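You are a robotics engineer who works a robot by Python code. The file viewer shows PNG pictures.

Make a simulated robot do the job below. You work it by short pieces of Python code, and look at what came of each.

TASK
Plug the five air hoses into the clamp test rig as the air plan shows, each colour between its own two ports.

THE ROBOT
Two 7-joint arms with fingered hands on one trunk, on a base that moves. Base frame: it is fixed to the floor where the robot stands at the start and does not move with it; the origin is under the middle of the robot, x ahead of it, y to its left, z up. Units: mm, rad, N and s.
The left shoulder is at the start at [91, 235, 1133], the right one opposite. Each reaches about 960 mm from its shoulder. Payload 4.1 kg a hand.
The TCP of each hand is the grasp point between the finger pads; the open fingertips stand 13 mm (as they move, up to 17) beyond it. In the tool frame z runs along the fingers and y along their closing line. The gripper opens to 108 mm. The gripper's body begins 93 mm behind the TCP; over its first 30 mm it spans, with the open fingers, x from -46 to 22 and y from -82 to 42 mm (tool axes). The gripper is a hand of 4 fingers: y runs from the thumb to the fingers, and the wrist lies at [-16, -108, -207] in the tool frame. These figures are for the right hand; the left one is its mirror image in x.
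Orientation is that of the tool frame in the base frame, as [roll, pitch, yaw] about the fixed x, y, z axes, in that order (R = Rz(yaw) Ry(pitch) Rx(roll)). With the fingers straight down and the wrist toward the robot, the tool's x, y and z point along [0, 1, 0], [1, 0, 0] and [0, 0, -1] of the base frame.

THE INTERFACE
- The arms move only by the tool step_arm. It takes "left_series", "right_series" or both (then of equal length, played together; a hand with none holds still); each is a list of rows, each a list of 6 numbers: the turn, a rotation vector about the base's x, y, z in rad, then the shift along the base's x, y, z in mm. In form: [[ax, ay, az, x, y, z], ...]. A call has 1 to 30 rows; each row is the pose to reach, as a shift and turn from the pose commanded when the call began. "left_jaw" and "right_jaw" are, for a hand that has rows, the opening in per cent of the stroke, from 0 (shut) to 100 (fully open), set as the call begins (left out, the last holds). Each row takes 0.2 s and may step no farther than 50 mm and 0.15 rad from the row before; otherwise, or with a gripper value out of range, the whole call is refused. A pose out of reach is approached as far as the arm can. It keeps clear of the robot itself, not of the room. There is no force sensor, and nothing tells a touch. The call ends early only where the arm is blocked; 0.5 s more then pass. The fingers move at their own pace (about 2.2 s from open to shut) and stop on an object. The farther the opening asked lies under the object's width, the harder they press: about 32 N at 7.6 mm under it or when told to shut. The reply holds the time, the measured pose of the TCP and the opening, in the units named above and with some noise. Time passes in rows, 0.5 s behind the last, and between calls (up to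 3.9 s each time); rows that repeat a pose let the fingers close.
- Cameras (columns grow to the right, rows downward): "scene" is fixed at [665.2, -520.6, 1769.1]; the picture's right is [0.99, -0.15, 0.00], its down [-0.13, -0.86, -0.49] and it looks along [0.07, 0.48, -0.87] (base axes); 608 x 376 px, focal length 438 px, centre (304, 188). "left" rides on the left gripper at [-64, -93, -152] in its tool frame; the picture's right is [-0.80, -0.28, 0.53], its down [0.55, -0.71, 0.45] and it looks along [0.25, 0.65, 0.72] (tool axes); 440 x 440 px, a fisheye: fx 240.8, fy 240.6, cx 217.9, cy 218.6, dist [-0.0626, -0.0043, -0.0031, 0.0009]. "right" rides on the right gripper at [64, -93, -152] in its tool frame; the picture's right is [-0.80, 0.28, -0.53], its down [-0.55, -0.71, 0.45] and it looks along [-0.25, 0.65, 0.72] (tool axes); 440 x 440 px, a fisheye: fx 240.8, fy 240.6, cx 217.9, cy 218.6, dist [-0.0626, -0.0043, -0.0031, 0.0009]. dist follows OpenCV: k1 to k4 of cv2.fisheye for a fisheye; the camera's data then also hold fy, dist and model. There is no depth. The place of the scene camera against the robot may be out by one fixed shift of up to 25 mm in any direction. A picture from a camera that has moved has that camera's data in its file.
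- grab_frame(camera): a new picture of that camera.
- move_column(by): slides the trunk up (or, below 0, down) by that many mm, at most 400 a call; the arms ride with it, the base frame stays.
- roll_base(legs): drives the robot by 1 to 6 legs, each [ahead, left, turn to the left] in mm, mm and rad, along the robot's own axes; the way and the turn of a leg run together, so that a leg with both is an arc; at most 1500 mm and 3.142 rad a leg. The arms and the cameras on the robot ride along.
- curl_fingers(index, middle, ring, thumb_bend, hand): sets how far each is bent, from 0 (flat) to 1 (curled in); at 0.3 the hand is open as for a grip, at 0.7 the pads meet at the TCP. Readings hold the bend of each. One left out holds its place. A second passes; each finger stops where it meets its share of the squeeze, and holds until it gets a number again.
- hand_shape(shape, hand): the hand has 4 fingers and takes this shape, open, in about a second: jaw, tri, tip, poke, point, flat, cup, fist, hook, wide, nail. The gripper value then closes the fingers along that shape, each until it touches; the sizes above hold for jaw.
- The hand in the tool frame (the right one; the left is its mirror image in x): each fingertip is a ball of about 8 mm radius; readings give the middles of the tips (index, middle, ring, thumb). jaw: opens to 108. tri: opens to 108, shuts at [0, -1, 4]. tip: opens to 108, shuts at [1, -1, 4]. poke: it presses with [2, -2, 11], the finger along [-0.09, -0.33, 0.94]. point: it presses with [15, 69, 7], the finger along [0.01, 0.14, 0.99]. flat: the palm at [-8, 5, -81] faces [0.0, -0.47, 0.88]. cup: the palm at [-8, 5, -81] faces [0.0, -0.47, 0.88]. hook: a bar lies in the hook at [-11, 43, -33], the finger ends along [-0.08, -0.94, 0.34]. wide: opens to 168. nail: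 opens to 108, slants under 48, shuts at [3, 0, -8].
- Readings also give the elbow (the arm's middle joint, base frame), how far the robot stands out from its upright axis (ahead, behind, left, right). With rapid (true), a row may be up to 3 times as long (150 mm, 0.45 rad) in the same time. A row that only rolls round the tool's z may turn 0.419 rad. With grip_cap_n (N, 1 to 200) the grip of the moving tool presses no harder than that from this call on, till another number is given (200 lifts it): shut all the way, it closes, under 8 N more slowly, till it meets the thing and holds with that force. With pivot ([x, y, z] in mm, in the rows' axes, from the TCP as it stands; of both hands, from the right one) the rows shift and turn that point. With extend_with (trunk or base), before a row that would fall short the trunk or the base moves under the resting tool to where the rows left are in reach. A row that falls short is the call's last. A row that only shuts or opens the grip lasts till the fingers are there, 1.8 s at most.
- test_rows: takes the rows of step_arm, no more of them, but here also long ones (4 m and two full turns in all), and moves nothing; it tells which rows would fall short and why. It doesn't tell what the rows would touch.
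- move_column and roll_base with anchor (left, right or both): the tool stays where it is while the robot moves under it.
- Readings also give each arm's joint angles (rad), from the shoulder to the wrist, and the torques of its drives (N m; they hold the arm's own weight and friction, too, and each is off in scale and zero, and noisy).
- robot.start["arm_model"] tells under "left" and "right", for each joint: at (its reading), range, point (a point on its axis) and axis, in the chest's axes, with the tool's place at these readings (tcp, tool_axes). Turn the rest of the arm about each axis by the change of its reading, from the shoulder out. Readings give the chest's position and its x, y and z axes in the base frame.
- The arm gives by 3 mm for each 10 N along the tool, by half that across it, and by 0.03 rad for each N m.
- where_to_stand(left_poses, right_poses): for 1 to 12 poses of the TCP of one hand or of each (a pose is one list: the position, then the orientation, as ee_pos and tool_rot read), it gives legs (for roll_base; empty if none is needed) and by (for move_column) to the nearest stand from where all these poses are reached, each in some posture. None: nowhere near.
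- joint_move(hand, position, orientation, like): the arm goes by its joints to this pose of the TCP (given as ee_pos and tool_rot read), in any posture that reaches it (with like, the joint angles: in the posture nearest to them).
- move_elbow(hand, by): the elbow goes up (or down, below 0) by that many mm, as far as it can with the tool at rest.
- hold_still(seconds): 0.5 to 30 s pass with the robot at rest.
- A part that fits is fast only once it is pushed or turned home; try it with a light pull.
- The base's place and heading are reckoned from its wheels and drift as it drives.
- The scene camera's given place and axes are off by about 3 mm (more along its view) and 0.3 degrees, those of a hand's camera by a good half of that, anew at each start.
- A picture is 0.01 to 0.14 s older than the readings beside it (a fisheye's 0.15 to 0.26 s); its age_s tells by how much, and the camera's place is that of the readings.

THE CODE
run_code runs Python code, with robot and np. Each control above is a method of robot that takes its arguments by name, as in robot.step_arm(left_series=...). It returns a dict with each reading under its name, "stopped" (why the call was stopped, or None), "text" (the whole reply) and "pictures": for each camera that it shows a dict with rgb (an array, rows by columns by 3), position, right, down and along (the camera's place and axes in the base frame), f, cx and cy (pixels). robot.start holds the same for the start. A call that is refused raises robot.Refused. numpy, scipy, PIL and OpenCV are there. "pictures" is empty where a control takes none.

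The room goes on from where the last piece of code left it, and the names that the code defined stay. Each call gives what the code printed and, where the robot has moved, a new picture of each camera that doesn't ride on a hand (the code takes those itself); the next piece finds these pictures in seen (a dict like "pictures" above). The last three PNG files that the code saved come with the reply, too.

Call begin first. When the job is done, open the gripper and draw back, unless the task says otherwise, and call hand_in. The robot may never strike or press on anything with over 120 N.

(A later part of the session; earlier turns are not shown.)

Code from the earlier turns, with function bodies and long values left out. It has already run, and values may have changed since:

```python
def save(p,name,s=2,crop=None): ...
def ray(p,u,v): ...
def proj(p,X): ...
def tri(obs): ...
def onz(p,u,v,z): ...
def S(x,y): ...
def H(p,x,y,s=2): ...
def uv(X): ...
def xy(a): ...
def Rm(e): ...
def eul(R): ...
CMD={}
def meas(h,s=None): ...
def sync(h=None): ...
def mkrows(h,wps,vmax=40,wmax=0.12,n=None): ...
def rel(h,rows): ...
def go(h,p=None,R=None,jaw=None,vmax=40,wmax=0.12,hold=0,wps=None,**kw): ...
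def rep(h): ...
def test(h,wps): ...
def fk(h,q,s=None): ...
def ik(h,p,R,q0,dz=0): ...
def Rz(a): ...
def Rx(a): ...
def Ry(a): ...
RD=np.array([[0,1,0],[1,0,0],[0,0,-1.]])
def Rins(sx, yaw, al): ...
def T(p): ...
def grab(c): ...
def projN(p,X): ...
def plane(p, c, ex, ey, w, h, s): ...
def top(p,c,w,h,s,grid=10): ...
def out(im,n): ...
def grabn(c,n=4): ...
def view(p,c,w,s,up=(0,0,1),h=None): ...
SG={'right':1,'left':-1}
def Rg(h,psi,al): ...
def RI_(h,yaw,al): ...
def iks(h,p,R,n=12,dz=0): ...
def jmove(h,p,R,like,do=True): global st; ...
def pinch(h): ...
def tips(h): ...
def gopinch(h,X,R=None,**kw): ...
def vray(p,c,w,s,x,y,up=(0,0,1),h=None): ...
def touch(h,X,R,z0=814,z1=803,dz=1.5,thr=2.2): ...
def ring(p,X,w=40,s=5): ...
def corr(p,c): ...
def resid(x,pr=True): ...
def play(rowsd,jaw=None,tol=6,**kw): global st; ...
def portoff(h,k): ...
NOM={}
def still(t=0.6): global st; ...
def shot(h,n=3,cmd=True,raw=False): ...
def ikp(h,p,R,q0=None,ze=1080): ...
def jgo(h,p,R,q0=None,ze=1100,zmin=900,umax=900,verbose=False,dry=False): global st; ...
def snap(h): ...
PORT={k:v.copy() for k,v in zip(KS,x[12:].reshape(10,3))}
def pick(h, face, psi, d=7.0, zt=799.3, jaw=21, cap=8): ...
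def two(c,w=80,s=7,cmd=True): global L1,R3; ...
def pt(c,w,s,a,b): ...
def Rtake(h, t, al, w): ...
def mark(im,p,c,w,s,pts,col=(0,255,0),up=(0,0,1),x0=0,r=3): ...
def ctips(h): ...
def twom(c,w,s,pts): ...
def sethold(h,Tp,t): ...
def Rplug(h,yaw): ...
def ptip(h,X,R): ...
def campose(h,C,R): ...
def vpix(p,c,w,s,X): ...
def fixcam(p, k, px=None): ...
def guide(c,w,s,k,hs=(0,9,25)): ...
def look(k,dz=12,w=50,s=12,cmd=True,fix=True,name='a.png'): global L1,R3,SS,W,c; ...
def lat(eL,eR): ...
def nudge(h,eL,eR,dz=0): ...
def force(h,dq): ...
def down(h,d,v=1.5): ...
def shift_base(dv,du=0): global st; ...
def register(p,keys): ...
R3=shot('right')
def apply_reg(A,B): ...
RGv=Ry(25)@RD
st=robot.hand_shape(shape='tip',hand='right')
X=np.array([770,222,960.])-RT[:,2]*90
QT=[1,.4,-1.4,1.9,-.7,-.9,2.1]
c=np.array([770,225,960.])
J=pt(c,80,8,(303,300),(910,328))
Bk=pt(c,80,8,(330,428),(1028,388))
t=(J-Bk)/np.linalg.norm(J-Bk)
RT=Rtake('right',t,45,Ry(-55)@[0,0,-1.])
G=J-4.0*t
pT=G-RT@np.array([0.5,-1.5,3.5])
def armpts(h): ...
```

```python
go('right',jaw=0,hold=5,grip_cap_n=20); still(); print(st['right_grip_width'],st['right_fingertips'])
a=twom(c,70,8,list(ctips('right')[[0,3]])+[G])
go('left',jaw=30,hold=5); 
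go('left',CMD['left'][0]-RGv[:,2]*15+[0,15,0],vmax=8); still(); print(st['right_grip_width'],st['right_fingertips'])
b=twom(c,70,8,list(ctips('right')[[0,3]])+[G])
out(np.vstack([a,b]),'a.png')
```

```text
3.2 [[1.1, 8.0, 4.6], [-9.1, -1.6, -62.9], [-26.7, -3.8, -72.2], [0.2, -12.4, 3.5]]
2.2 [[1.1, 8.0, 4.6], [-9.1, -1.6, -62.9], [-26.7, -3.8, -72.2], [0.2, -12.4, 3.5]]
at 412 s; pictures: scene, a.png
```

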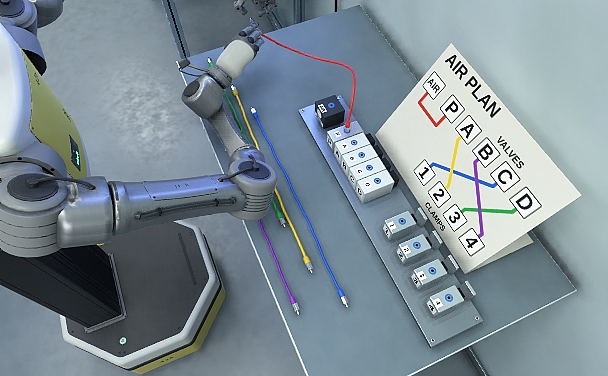

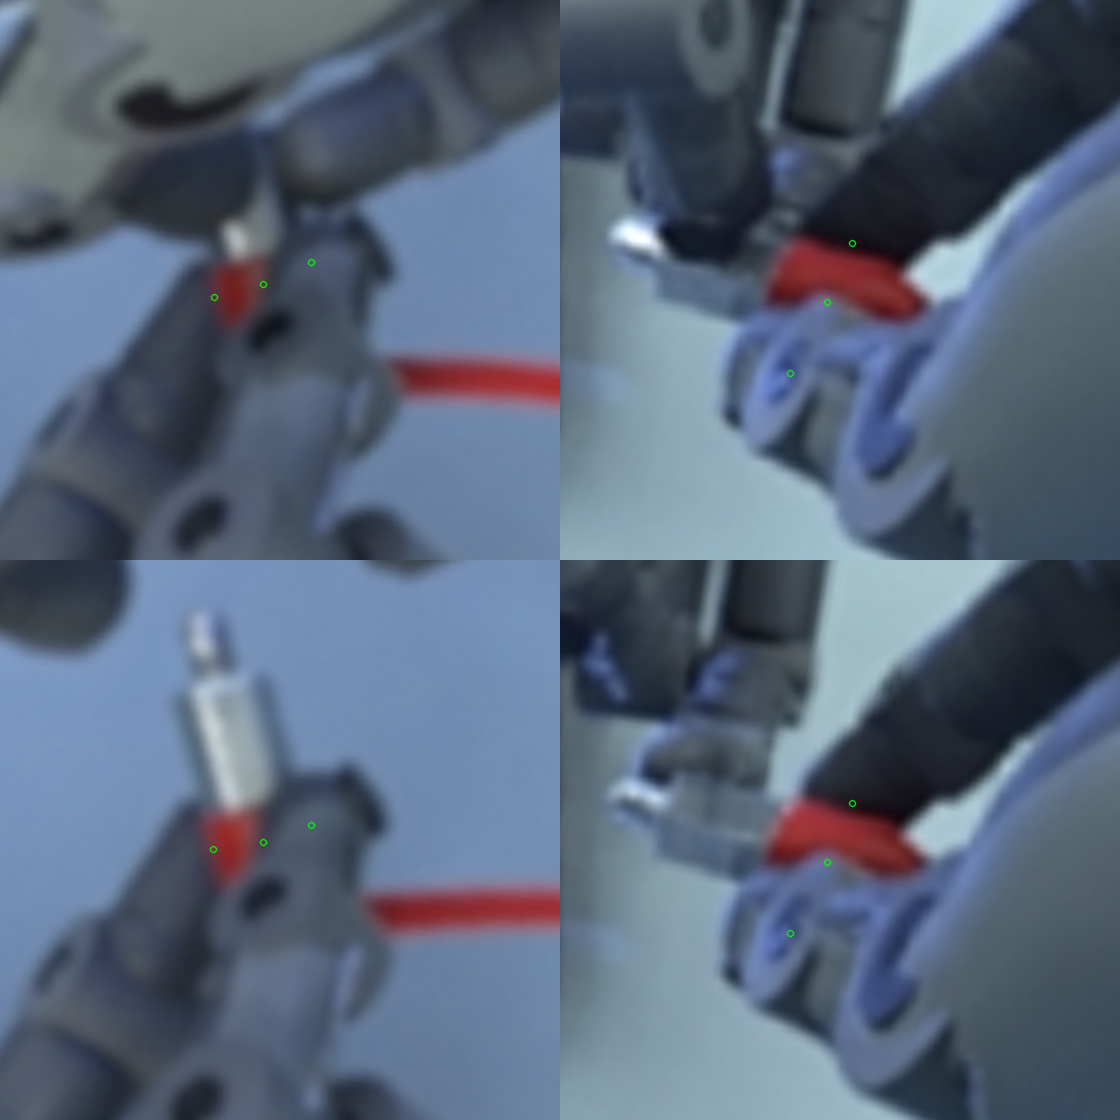

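```python
Tp=pt(c,70,8,(201,52),(615,236)); J=pt(c,70,8,(245,250),(790,280))
t=(Tp-J)/np.linalg.norm(Tp-J); print(np.linalg.norm(Tp-J)); sethold('right',Tp,t)
go('left',CMD['left'][0]+[-10,70,40],vmax=20)
go('left',[740,400,1020],Rg('left',-90,20),jaw=8,vmax=25)
Rp=Rplug('right',15)
w=[(ptip('right',[790,150,930],Rp),Rp),(ptip('right',PORT['AIR']+[0,0,30],Rp),Rp)]
print(test('right',w))
go('right',wps=w[:1],vmax=15,wmax=0.07); rep('right'); armpts('right'); print(st['right_fingertips'])
```

```text
[772.34 254.97 965.72] [0.5, 0.5]
[767.53 230.57 959.93] [0.3, 0.3]
25.530363663100292
hold (array([22.  , -2.14, 24.79]), array([ 0.66, -0.04,  0.75])) alpha 48.778086268512595
every row is in reach
right fingertips at the last pose, as now bent (base frame): [[853.0, 221.0, 920.0], [826.0, 193.0, 978.0], [834.0, 195.0, 995.0], [862.0, 203.0, 922.0]]
right p [791.13 151.39 962.1 ] err [ 1.1   0.42 -1.1 ] roterr(mrad) [1.24 0.39 1.08] w 2.4 q [1.967, 0.531, -2.058, 1.588, -0.932, -0.03, 2.11] elb [ 595.24 -255.25 1306.7 ]
right elbow [ 595.6  -249.76 1307.91] wrist [ 689.81   13.64 1127.16] [ 710.66   53.41 1095.4 ] cam [ 665.78   25.59 1030.39]
[[1.1, 8.0, 4.6], [-9.1, -1.6, -62.9], [-26.7, -3.8, -72.2], [0.2, -12.4, 3.5]]
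at 422 s; pictures: scene
```

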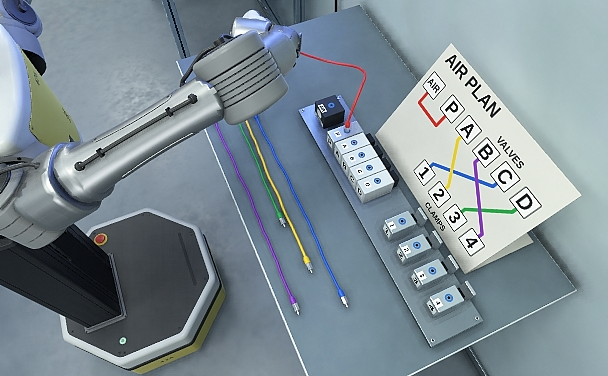

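```python
st=robot.move_elbow(hand='right',by=-120); rep('right')
go('right',wps=[(ptip('right',[850,40,910],Rp),Rp),(ptip('right',PORT['AIR']+[0,0,25],Rp),Rp)],vmax=10); rep('right')
jgo('left',[760,260,980],RI_('left',0,30),verbose=True); still(1)
L1=shot('left'); save(L1,'l.png'); out(view(L1,[920,-30,920],400,2.5,h=300),'a.png')
```

```text
right p [790.66 151.2  962.6 ] err [ 0.64  0.23 -0.6 ] roterr(mrad) [1.24 0.39 1.08] w 2.2 q [1.588, 0.581, -1.429, 1.555, -1.752, 0.496, 2.545] elb [ 615.12 -305.18 1187.5 ]
right p [879.75 -22.63 918.1 ] err [-0.33  0.33 -1.36] roterr(mrad) [1.24 0.39 1.08] w 2.0 q [1.236, 0.799, -1.227, 1.4, -1.257, 0.572, 1.662] elb [ 572.61 -419.9  1091.5 ]
ik [ 0.51  1.43 -0.53  2.04 -1.65  0.41  1.88] 0.0 0.47 path [736.22 235.78 980.  ] [ 825.17  406.24 1166.53]
at 434 s; pictures: scene, l.png, a.png
```

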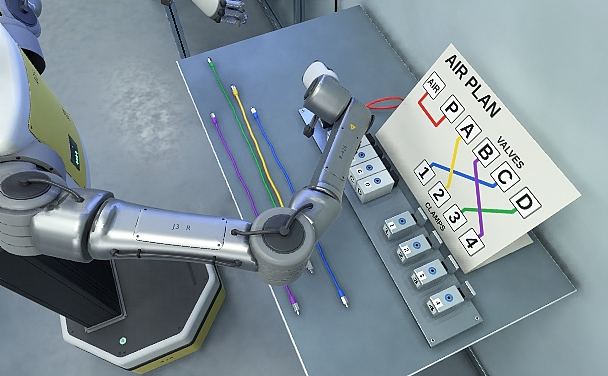

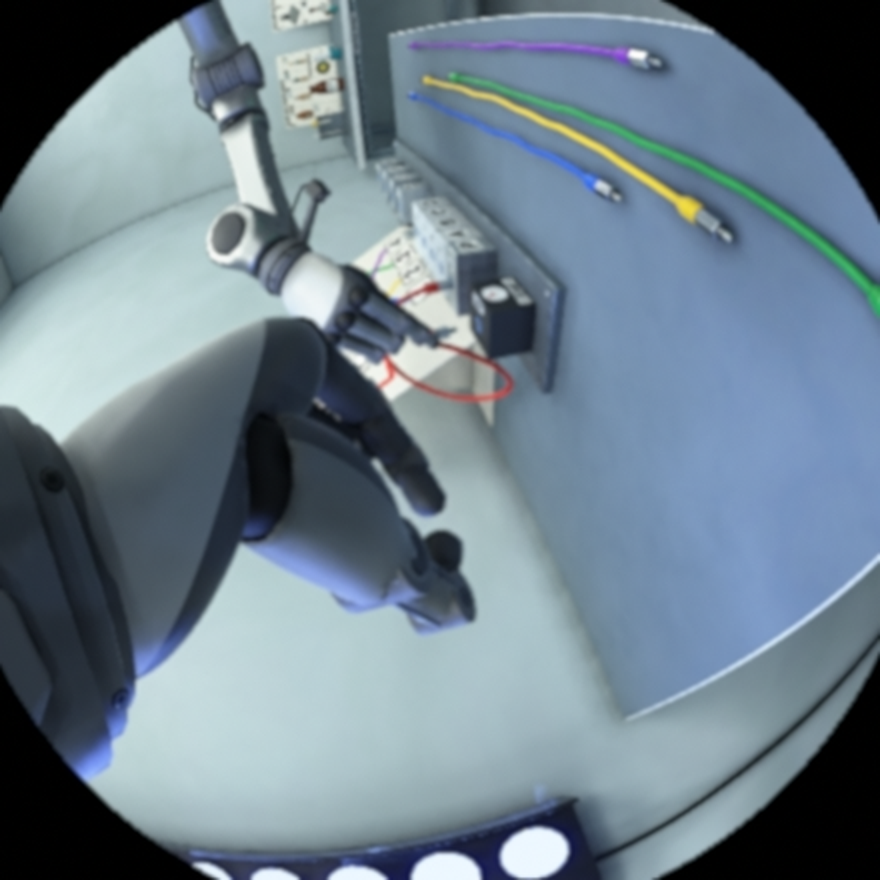

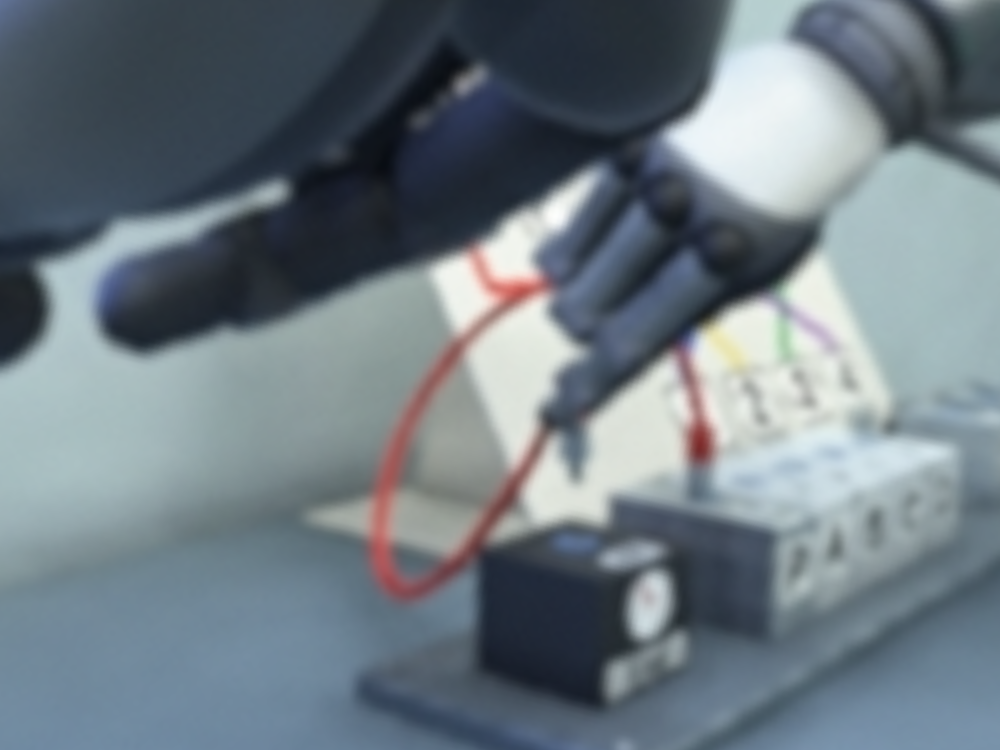

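```python
Ro=RI_('left',15,25); po=campose('left',PORT['AIR']+[-100,185,90],Ro); print(po)
w=[(po+[-30,40,15],Ro),(po,Ro)]
print(test('left',w))
go('left',wps=w,vmax=20,wmax=0.1); rep('left'); armpts('left')
go('right',ptip('right',PORT['AIR']+[0,0,14],Rp),vmax=5); still()
look('AIR',dz=18,w=60,s=10);
```

```text
[964.51 114.73 944.97]
every row is in reach
left fingertips at the last pose, as now bent (base frame): [[899.0, 353.0, 945.0], [860.0, 351.0, 976.0], [858.0, 354.0, 994.0], [886.0, 375.0, 947.0]]
left p [965.45 113.52 945.9 ] err [ 0.94 -1.2   0.93] roterr(mrad) [-3.43  6.8   2.42] w 7.3 q [0.878, 0.702, -0.586, 1.592, -2.539, 0.77, 2.33] elb [546.96 421.98 981.5 ]
left elbow [546.7  423.98 981.49] wrist [ 757.06  173.3  1051.09] [ 804.11  151.63 1032.6 ] cam [780.06 161.07 951.25]
no ring
cam shift [ 0.6  -1.88 -1.35]
at 439 s; pictures: scene, a.png
```

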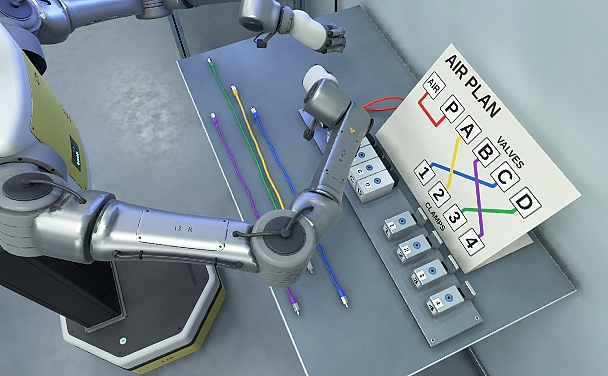

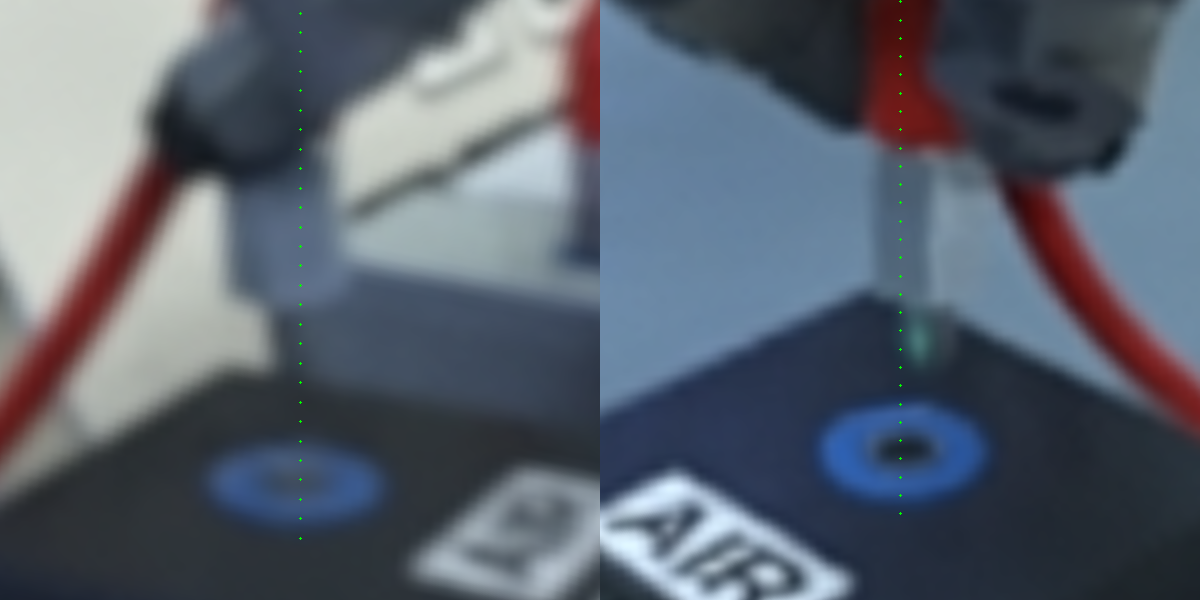

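```python
def fixm(k,a,b):
    # manual ring centres in the current double view; returns corrected cameras and a converter
    pa=vray(L1,c,W,SS,*a)[1:]; pb=vray(R3,c,W,SS,b[0]-int(W*SS),b[1])[1:]
    return fixcam(L1,k,pa),fixcam(R3,k,pb)
def plugpose(h,k,ringp,tip,junc):
    La,Ra=fixm(k,*ringp); o=[]
    for a,b in (tip,junc):
        X,e=tri([(La,*vray(L1,c,W,SS,*a)[1:]),(Ra,*vray(R3,c,W,SS,b[0]-int(W*SS),b[1])[1:])]); print(X-PORT[k],e); o.append(X)
    t=(o[0]-o[1]); print('len',np.linalg.norm(t)); t/=np.linalg.norm(t); print('axis',t); sethold(h,o[0],t)
plugpose('right','AIR',((296,483),(903,452)),((299,378),(931,362)),((277,140),(934,135)))
Rp=Rplug('right',15)
go('right',ptip('right',PORT['AIR']+[0,0,10],Rp),Rp,vmax=5,wmax=0.05)
go('right',ptip('right',PORT['AIR']+[0,0,3],Rp),Rp,vmax=4); still(); look('AIR',fix=False);
```

```text
cam shift [-0.05 -0.78  1.55]
cam shift [-0.16  0.28  0.13]
[ 1.25 -2.43 10.91] [0.5, 0.5]
[ 2.83 -1.31 35.65] [0.1, 0.1]
len 24.813004004073193
axis [-0.06 -0.04 -1.  ]
hold (array([23.46, -4.89, 27.5 ]), array([ 0.71, -0.07,  0.7 ])) alpha 44.55771070195002
at 441 s; pictures: scene, a.png
```

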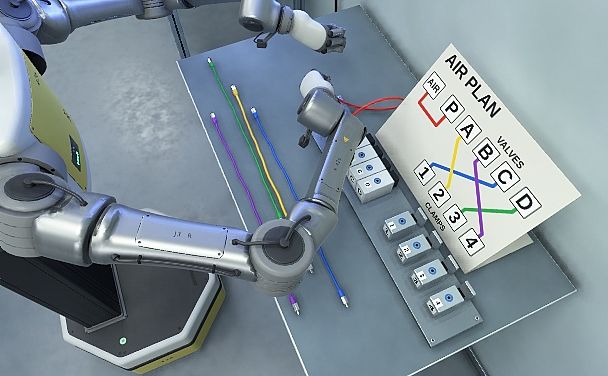

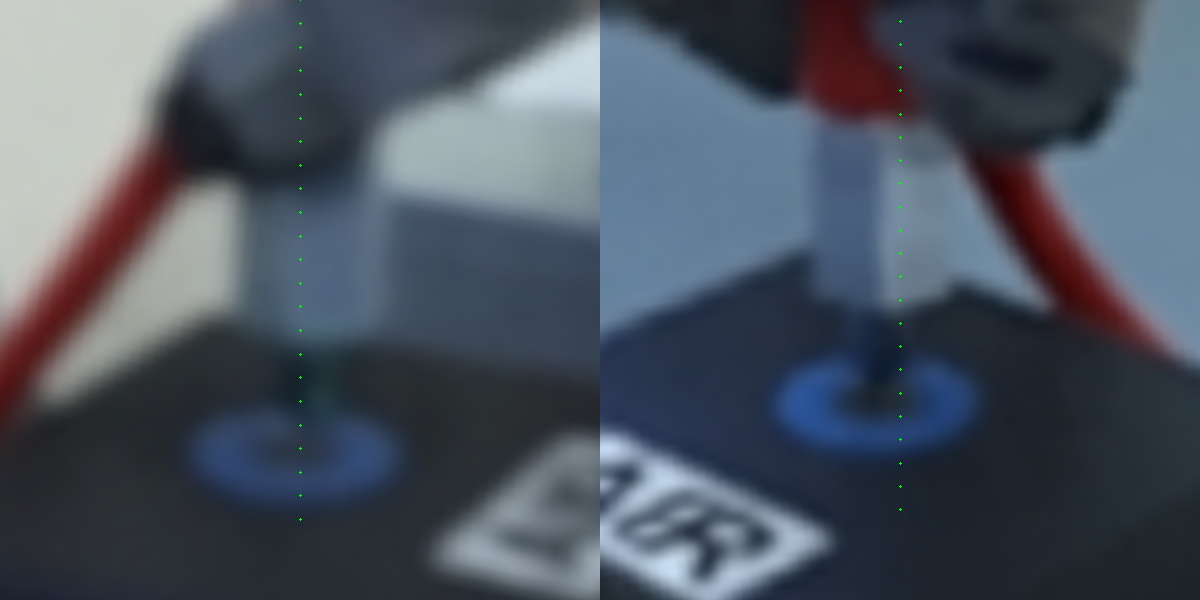

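```python
nudge('right',1.2,0.25,-0.5); look('AIR',fix=False);
```

```text
nudge [ 0.81  1.04 -0.5 ]
at 443 s; pictures: scene, a.png
```

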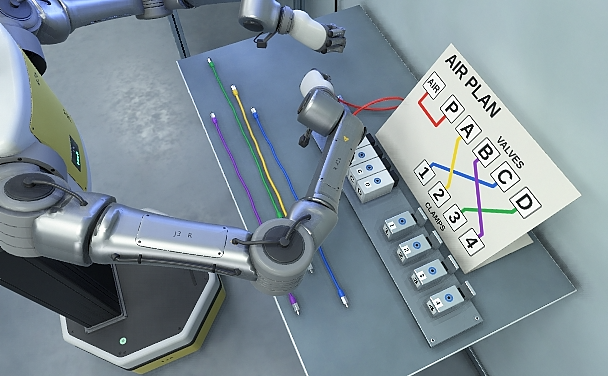

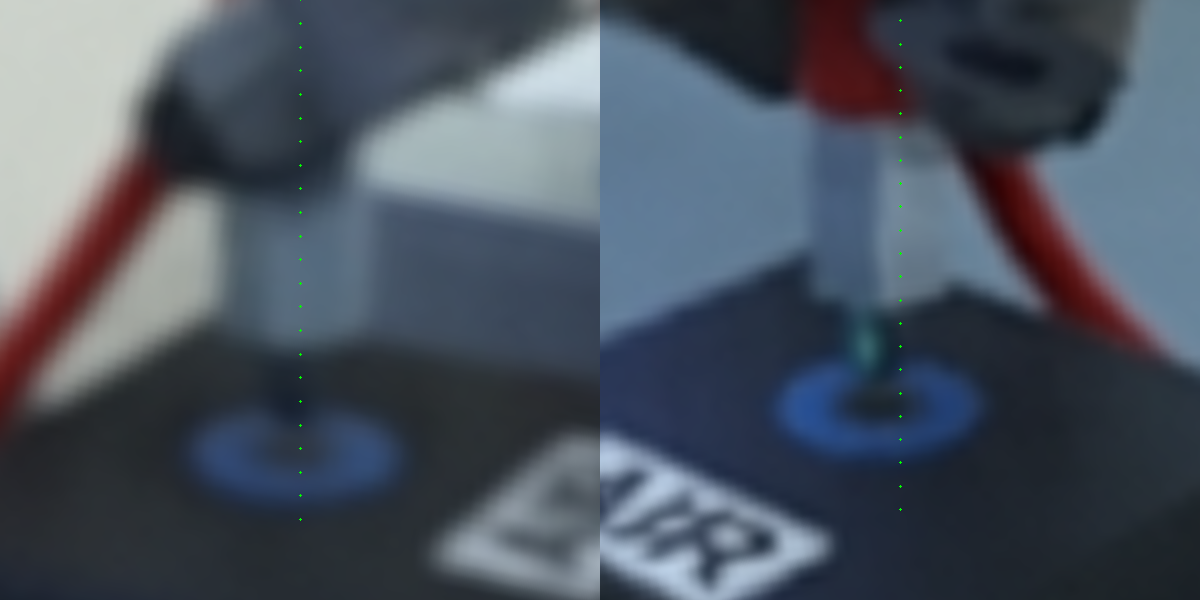

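```python
tq0=np.array(st['right_joint torques'])
go('right',CMD['right'][0]+lat(-0.2,-0.2)+[0,0,-2],vmax=1.5)
down('right',4); a=look('AIR',fix=False,name=None,w=46)
down('right',4); b=look('AIR',fix=False,name=None,w=46); out(np.vstack([a,b]),'a.png')
```

```text
err [0.77 0.94 0.59] dtq [-1.11 -0.66 -1.37  0.27 -0.02  0.16  0.03] F [-0.02  0.91 -2.13] tips [  0.6   8.1   5.    0.4 -12.9   2.7]
err [0.46 0.2  2.49] dtq [-2.99 -1.1  -3.02  0.44 -0.16  0.67  0.18] F [-0.87  0.96 -4.86] tips [  0.6   8.1   5.    0.4 -12.9   2.7]
at 448 s; pictures: scene, a.png
```

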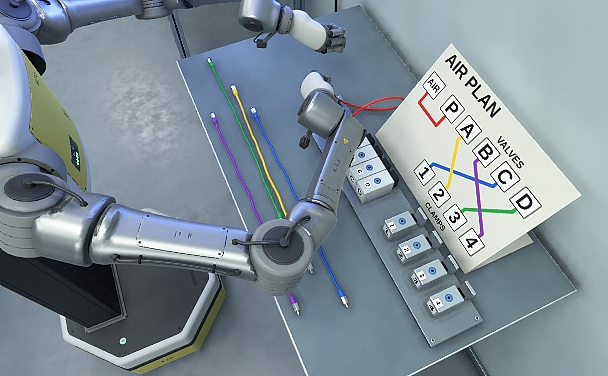

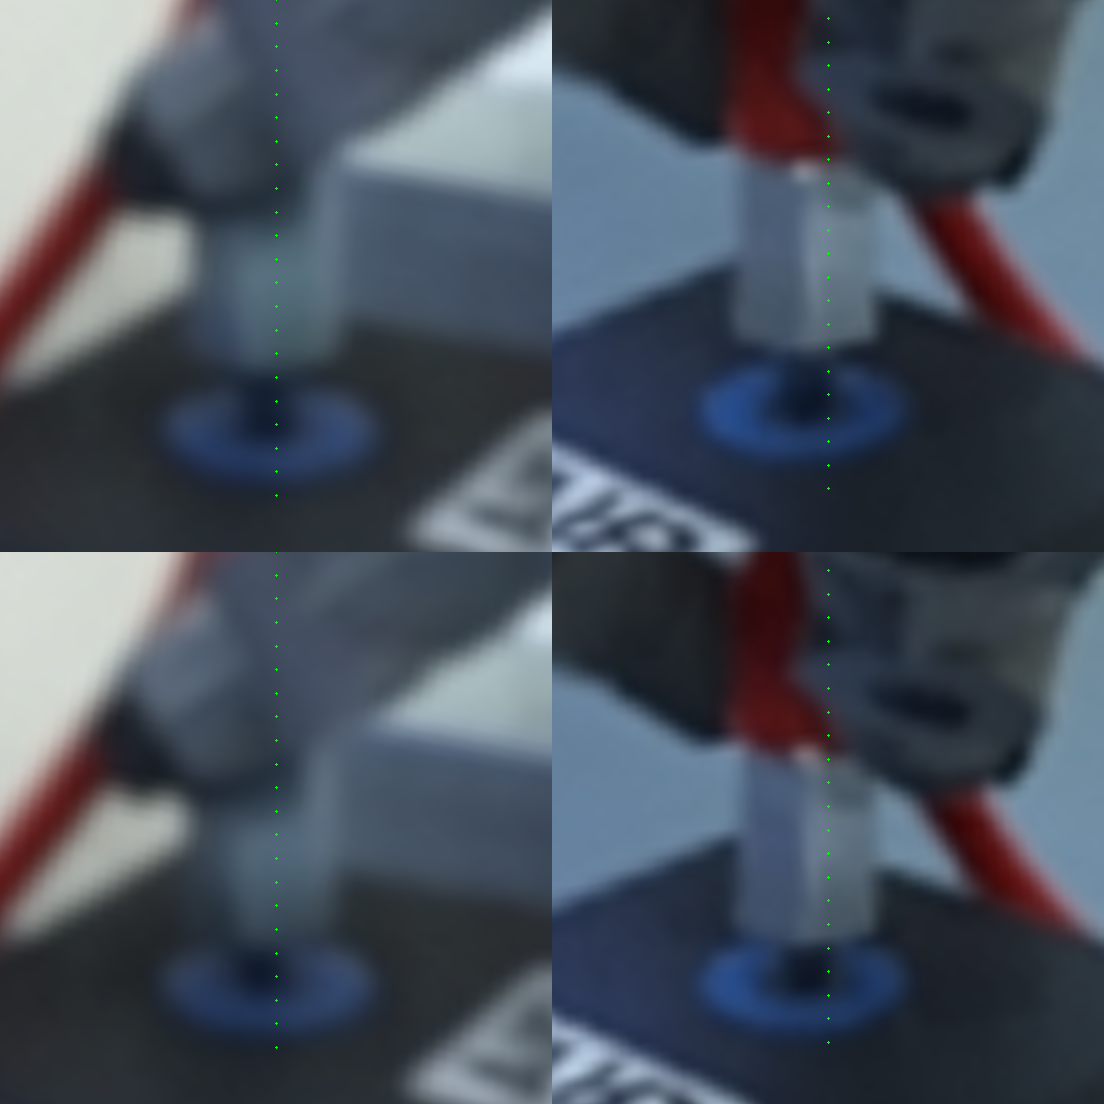

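```python
down('right',4); down('right',3); a=look('AIR',fix=False,name=None,w=46)
down('right',3); down('right',2); b=look('AIR',fix=False,name=None,w=46); out(np.vstack([a,b]),'a.png')
```

```text
err [-1.06 -1.15  5.39] dtq [-5.54 -0.99 -5.26  0.07 -0.36  1.17  0.37] F [-1.06  0.41 -8.59] tips [  0.6   8.1   5.    0.4 -12.9   2.7]
err [-0.42 -1.84  6.59] dtq [-7.97 -1.44 -6.47 -0.01 -0.54  1.62  0.31] F [ -1.18   0.66 -11.73] tips [  0.6   8.1   5.    0.4 -12.9   2.7]
err [-0.52 -1.09  6.09] dtq [-7.41 -0.78 -6.07 -0.63 -0.54  1.36  0.3 ] F [ -0.09   0.18 -11.13] tips [  0.6   8.1   5.    0.4 -12.9   2.7]
err [-0.56 -0.87  7.89] dtq [-8.21 -1.6  -6.85 -0.22 -0.58  1.58  0.39] F [ -0.5    1.13 -12.55] tips [  0.6   8.1   5.    0.4 -12.9   2.7]
at 455 s; pictures: scene, a.png
```

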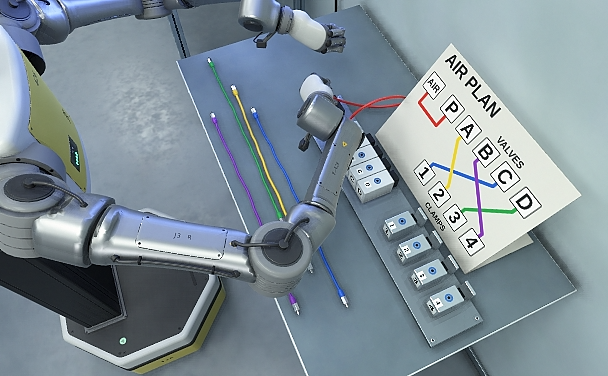

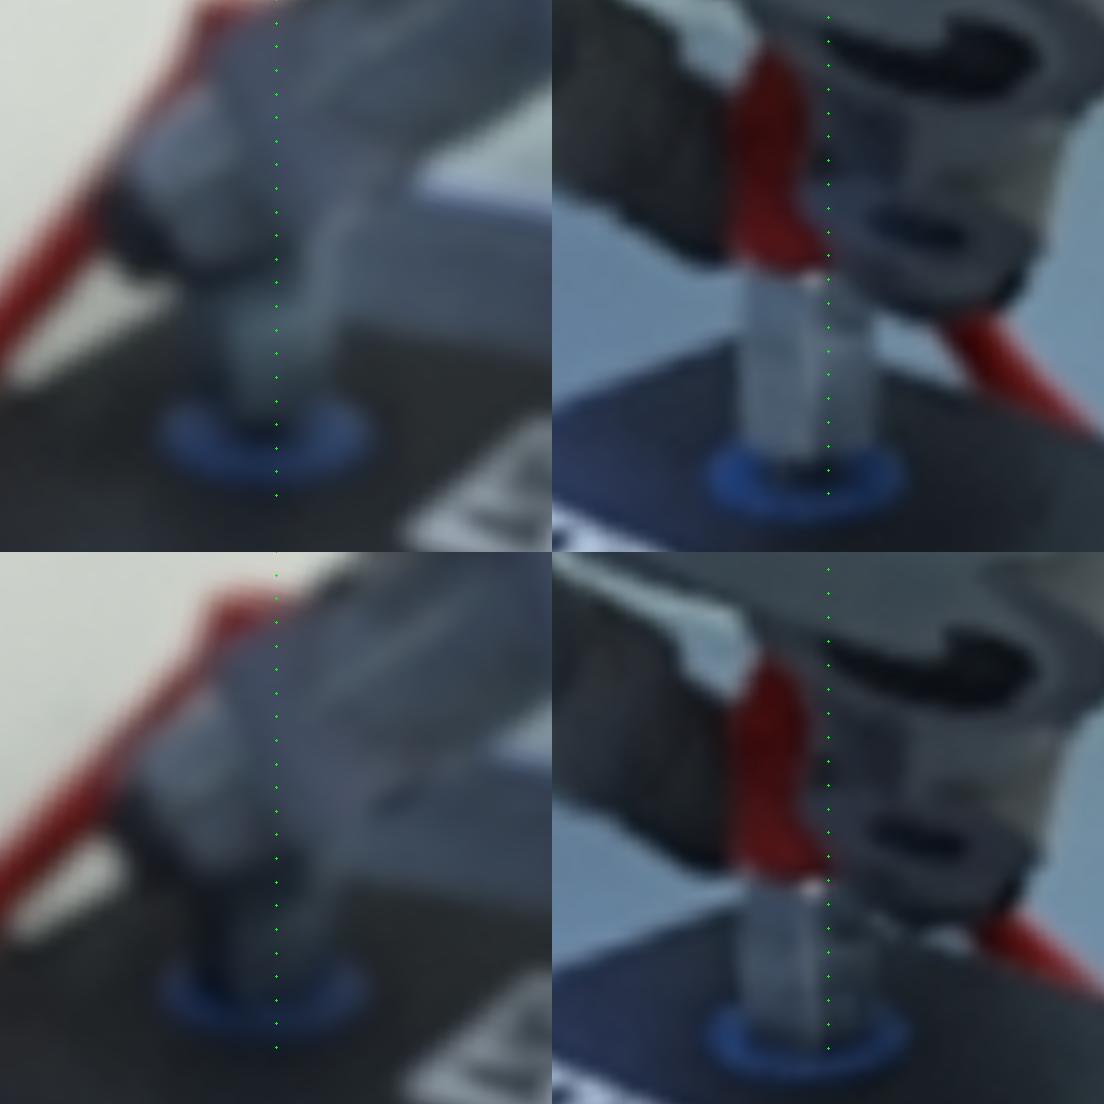

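```python
down('right',2); down('right',2.5); a=look('AIR',fix=False,name=None,w=46)
def gap(h): return meas(h)[0][2]-CMD[h][0][2]
down('right',-(gap('right')+1),v=2); down('right',-3); b=look('AIR',fix=False,name=None,w=46); out(np.vstack([a,b]),'a.png')
```

```text
err [-2.02  0.26  8.29] dtq [-10.39  -1.83  -8.69  -0.26  -0.7    1.98   0.45] F [ -0.86   1.13 -15.69] tips [  0.6   8.1   5.    0.4 -12.9   2.7]
err [-1.44  0.1  10.19] dtq [-10.15  -2.    -8.66  -0.12  -0.74   1.95   0.45] F [ -0.83   1.44 -15.56] tips [  0.6   8.1   5.    0.4 -12.9   2.7]
err [-0.47 -0.17 -0.5 ] dtq [ 1.7  -0.15  1.1   0.52  0.11 -0.49 -0.13] F [0.28 0.71 2.25] tips [  0.6   6.    5.3   0.4 -12.9   2.7]
err [ 0.35 -0.19 -2.  ] dtq [ 6.79  0.57  5.23  0.38  0.39 -1.54 -0.49] F [1.76 0.78 9.35] tips [  0.6   6.    5.3   0.4 -12.9   2.7]
at 463 s; pictures: scene, a.png
```

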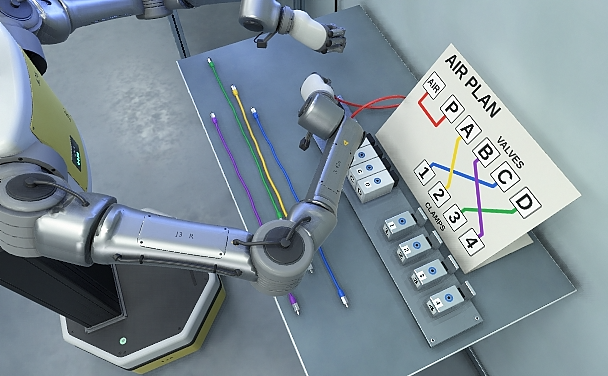

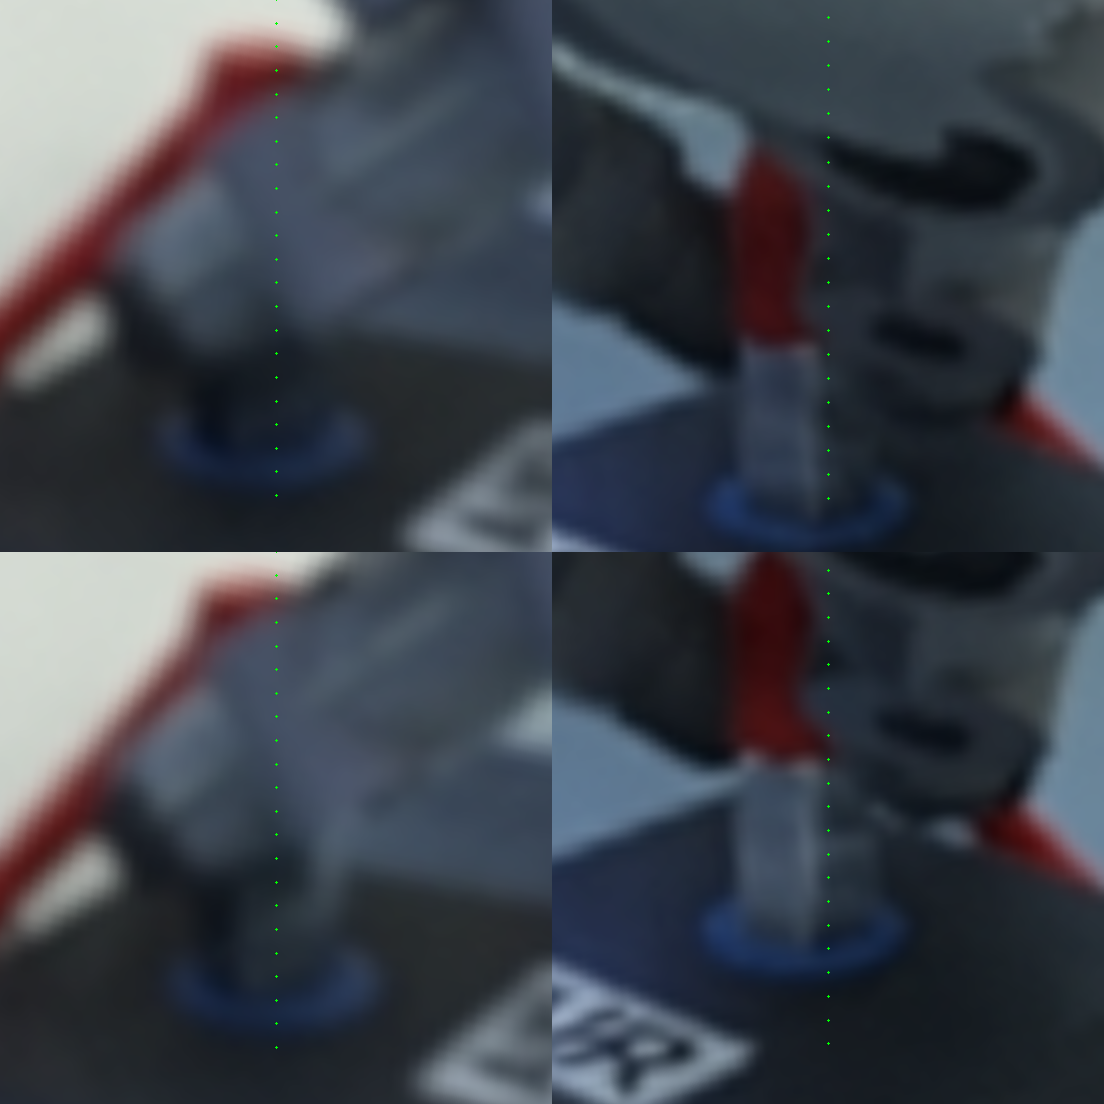

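```python
down('right',3)
go('right',jaw=0,hold=4,grip_cap_n=35); print(st['right_grip_width'],st['right_fingertips'])
def zoom(p,k,dz=10,w=36,s=14): return view(p,PORT[k]+[0,0,dz],w,s)
def own(h,k):
    p=shot(h,4,cmd=False); return zoom(p,k)
ims=[np.hstack([zoom(shot('left',4),'AIR'),own('right','AIR')])]
down('right',7); down('right',3);down('right',3); ims.append(np.hstack([zoom(shot('left',4),'AIR'),own('right','AIR')]))
out(np.vstack(ims),'a.png')
```

```text
err [0.08 0.72 0.7 ] dtq [ 0.72  1.    0.3   0.9   0.04 -0.17 -0.05] F [-2.14 -1.76  2.3 ] tips [  0.6   6.    5.3   0.4 -12.9   2.7]
0.3 [[0.6, 7.3, 4.0], [-9.1, -1.6, -62.9], [-26.7, -3.8, -72.2], [0.4, -12.6, 3.0]]
err [-0.71  0.11  6.1 ] dtq [-6.51 -1.92 -5.11  0.3  -0.41  1.18  0.27] F [-0.54  1.86 -9.83] tips [  0.6   7.3   4.    0.4 -12.6   3. ]
err [-0.67 -0.11  8.7 ] dtq [-9.34 -1.87 -7.99  0.25 -0.66  1.76  0.51] F [ -1.38   1.27 -14.01] tips [  0.6   7.3   4.    0.4 -12.6   3. ]
err [ 1.06 -1.73 10.7 ] dtq [-11.87  -2.78 -10.06  -0.86  -0.79   2.29   0.64] F [  0.46   2.64 -18.99] tips [  0.6   7.3   4.    1.3 -11.3   3.6]
at 472 s; pictures: scene, a.png
```

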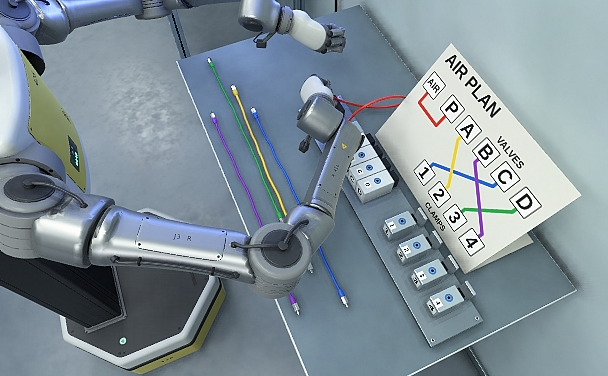

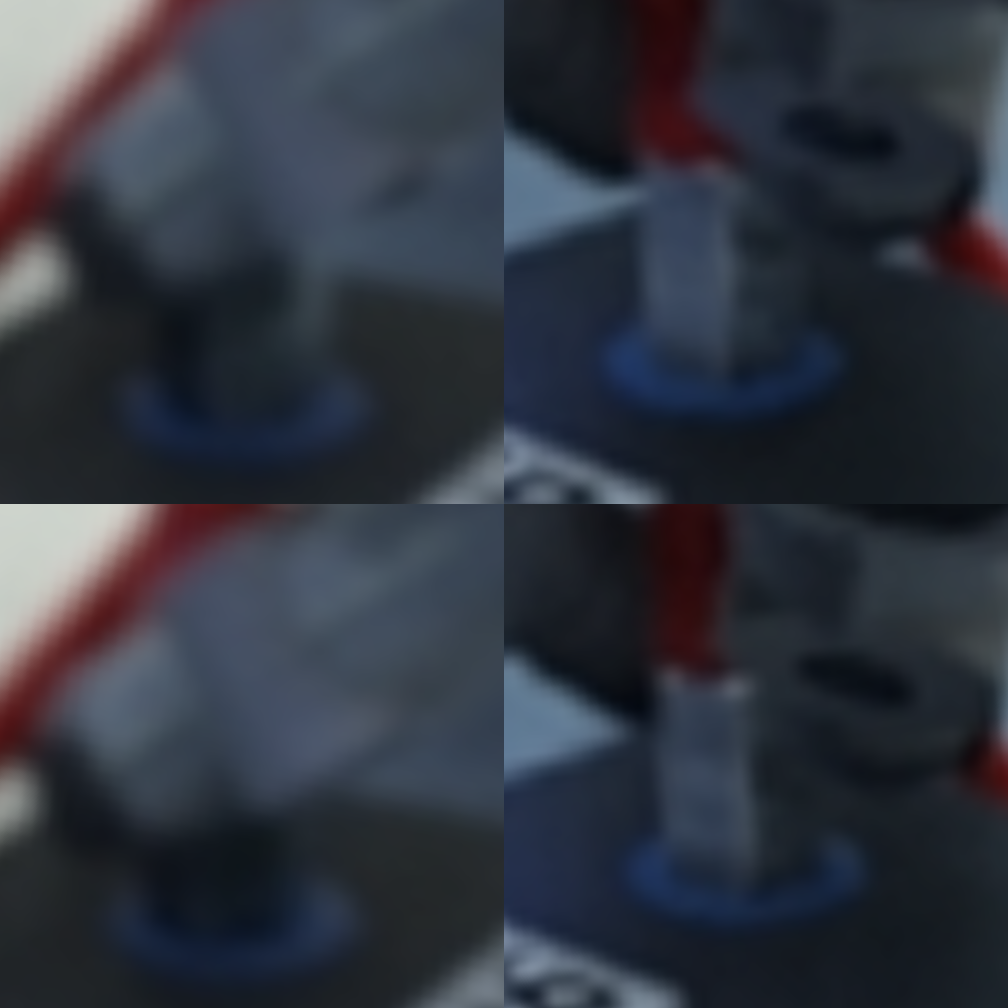

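```python
def release(h,jaw=22):
    down(h,-(gap(h)-0.5),v=2)
    go(h,jaw=jaw,hold=5)
    R=CMD[h][1]; go(h,CMD[h][0]-R[:,2]*30,vmax=8); go(h,CMD[h][0]-R[:,2]*30+[-30,0,0],vmax=15); still(1.0)
release('right')
look('AIR',dz=20,fix=False,w=70,s=9); save(R3,'r.png')
```

```text
err [1.34 0.37 1.4 ] dtq [ 0.09 -1.55 -0.36  0.3   0.07 -0.07 -0.06] F [ 1.11  2.62 -1.21] tips [  1.1   8.5   5.    1.3 -11.3   3.6]
at 480 s; pictures: scene, a.png, r.png
```

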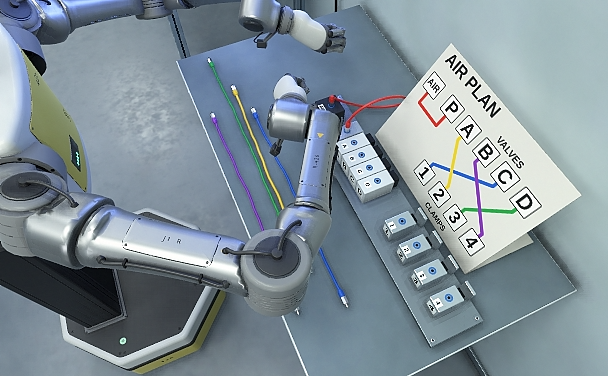

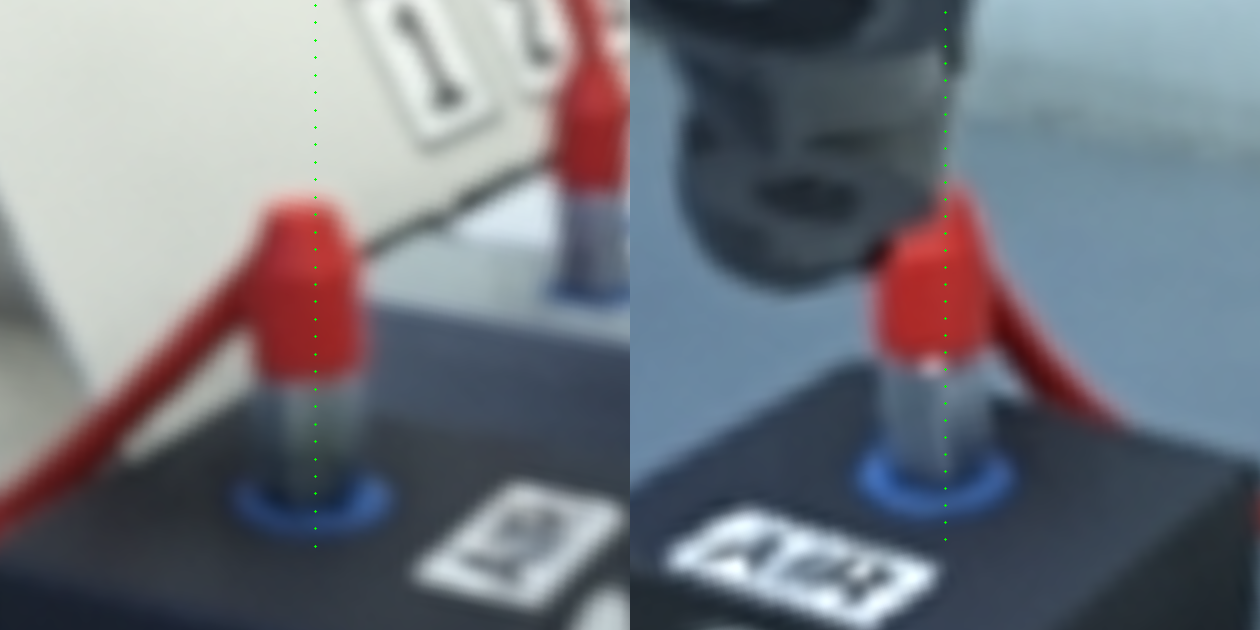

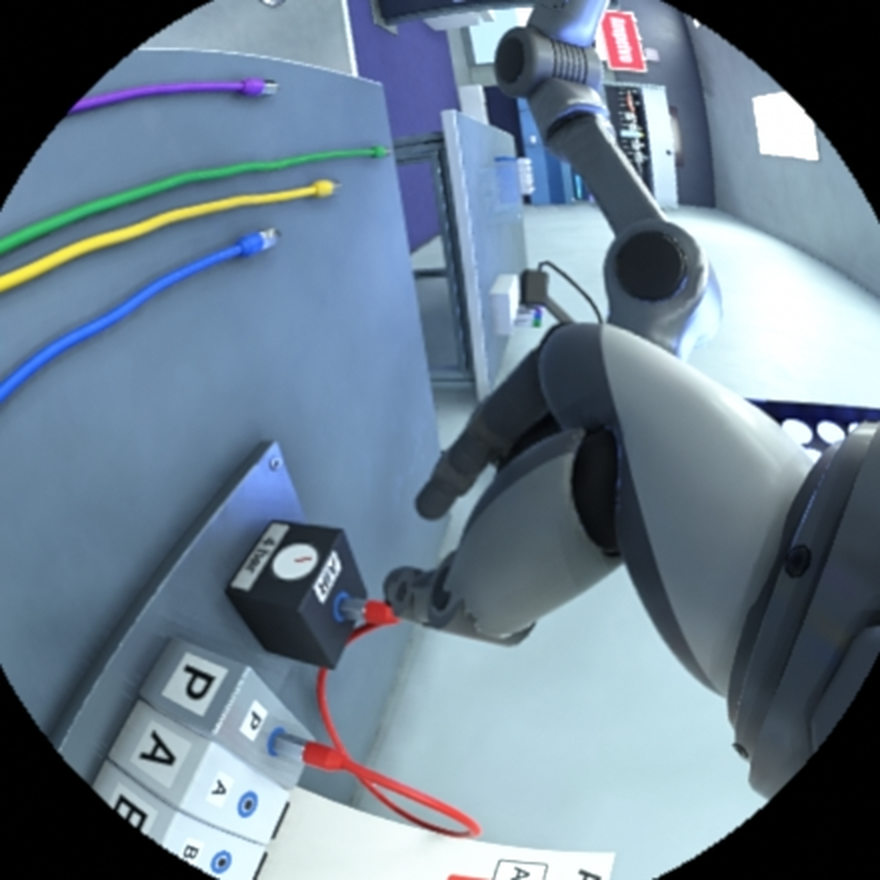

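```python
go('left',CMD['left'][0]+[-170,90,60],vmax=25)
go('right',CMD['right'][0]+[-70,-100,50],vmax=25)
jgo('left',[700,280,1020],Rg('left',-90,10),verbose=True)
jgo('right',[720,-200,1020],RI_('right',0,50),verbose=True)
shift_base(-190)
jgo('right',[800,-360,980],RI_('right',0,50),verbose=True); still()
R3=shot('right'); A,B=register(R3,['A','B','C','D','1','2','3']); apply_reg(A,B)
st=robot.hand_shape(shape='nail',hand='left');go('left',jaw=19,hold=4,grip_cap_n=8)
jgo('left',[690,150,930],RD,verbose=True); go('left',[690,150,870]); still()
L1=shot('left'); out(top(L1,[680,100,805.5],120,110,7),'a.png')
```

```text
ik [ 0.68  1.36 -0.4   2.44  1.15 -1.42  1.24] 0.0 0.07 path [ 637.78   73.   1006.96] [ 790.47  280.   1297.98]
ik [ 0.84  1.28 -0.56  2.03 -1.56  0.92  2.18] 0.0 0.49 path [ 720.   -200.    976.39] [ 730.34 -132.48 1020.  ]
None [150.9, 42.9, 0.245] [198.9, -130.7, 0.251] [ 156.74 -179.1     0.  ]
ik [ 0.95  1.18 -0.87  2.19  1.17 -0.8  -0.55] 0.0 0.32 path [ 687.77 -381.43  980.  ] [ 840.74 -276.64 1226.04]
A [0.31 2.31 0.  ]
B [0.19 2.53 0.  ]
C [0.63 2.82 0.  ]
D [0.89 3.23 0.  ]
1 [1.89 3.1  0.  ]
2 [2.24 2.78 0.  ]
3 [2.95 2.1  0.  ]
rot 0.44152008664730025 shift [1.3 2.7 0. ]
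ik [ 0.49  1.42 -0.57  2.45  0.84 -1.31  1.18] 0.0 0.07 path [690.01  98.55 930.  ] [ 697.62  150.   1023.05]
at 503 s; pictures: scene, a.png
```

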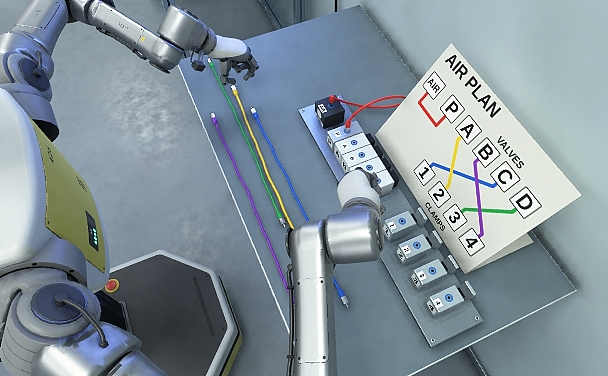

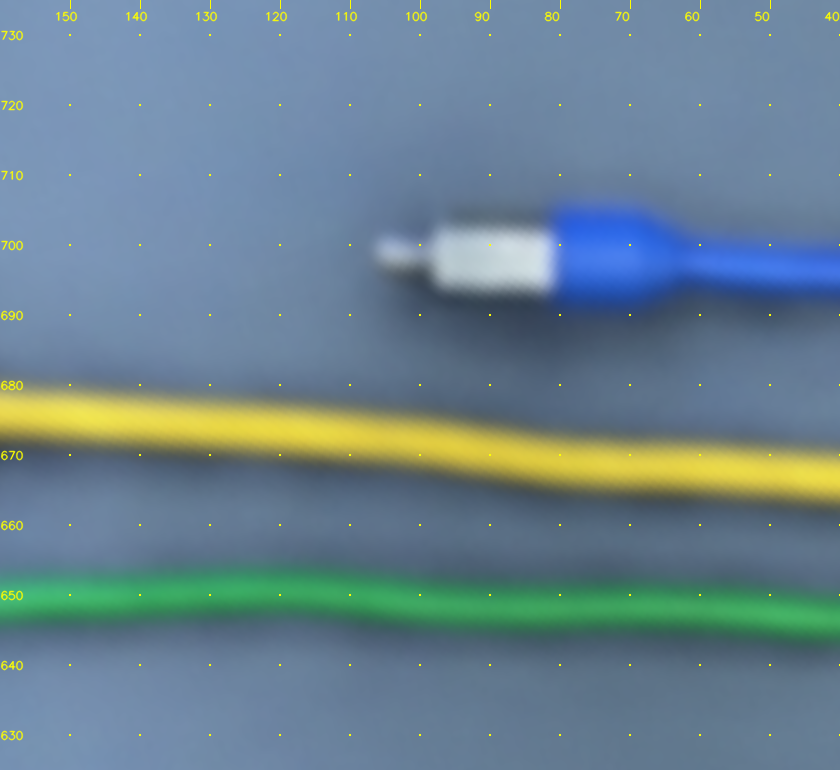

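```python
def slide(h,face,psi,dvec,z=804.0,d=9,jaw=18):
    t=Rz(psi)@[1,0,0]; R=Rg(h,psi+180,0); c=np.array([face[0],face[1],0])-d*t
    p=c-R@np.array([2.4*SG[h],0.,0]); p[2]=835
    go(h,p,R,jaw=jaw,vmax=20,hold=2)
    p[2]=812; go(h,p.copy(),vmax=8); tq=np.array(st[h+'_joint torques']); p[2]=z; go(h,p.copy(),vmax=3); rep(h); print(force(h,np.array(st[h+'_joint torques'])-tq))
    go(h,jaw=0,hold=6,grip_cap_n=4); print(st[h+'_grip_width'])
    go(h,p+[dvec[0],dvec[1],0],vmax=5); go(h,jaw=jaw+2,hold=4,grip_cap_n=8); go(h,CMD[h][0]+[0,0,30],vmax=10)
slide('left',(699,97.5),89,(25,-1))
go('left',[715,145,865]); still()
L1=shot('left'); out(top(L1,[700,90,805.5],120,100,7),'a.png')
```

```text
left p [698.03  91.07 804.9 ] err [-0.86  0.17  0.9 ] roterr(mrad) [5.06 3.51 1.14] w 19.9 q [0.419, 1.105, -0.799, 2.335, 0.44, -1.353, 1.201] elb [382.96 376.55 980.  ]
[ 1.39 -1.63 -1.27]
4.7
at 515 s; pictures: scene, a.png
```

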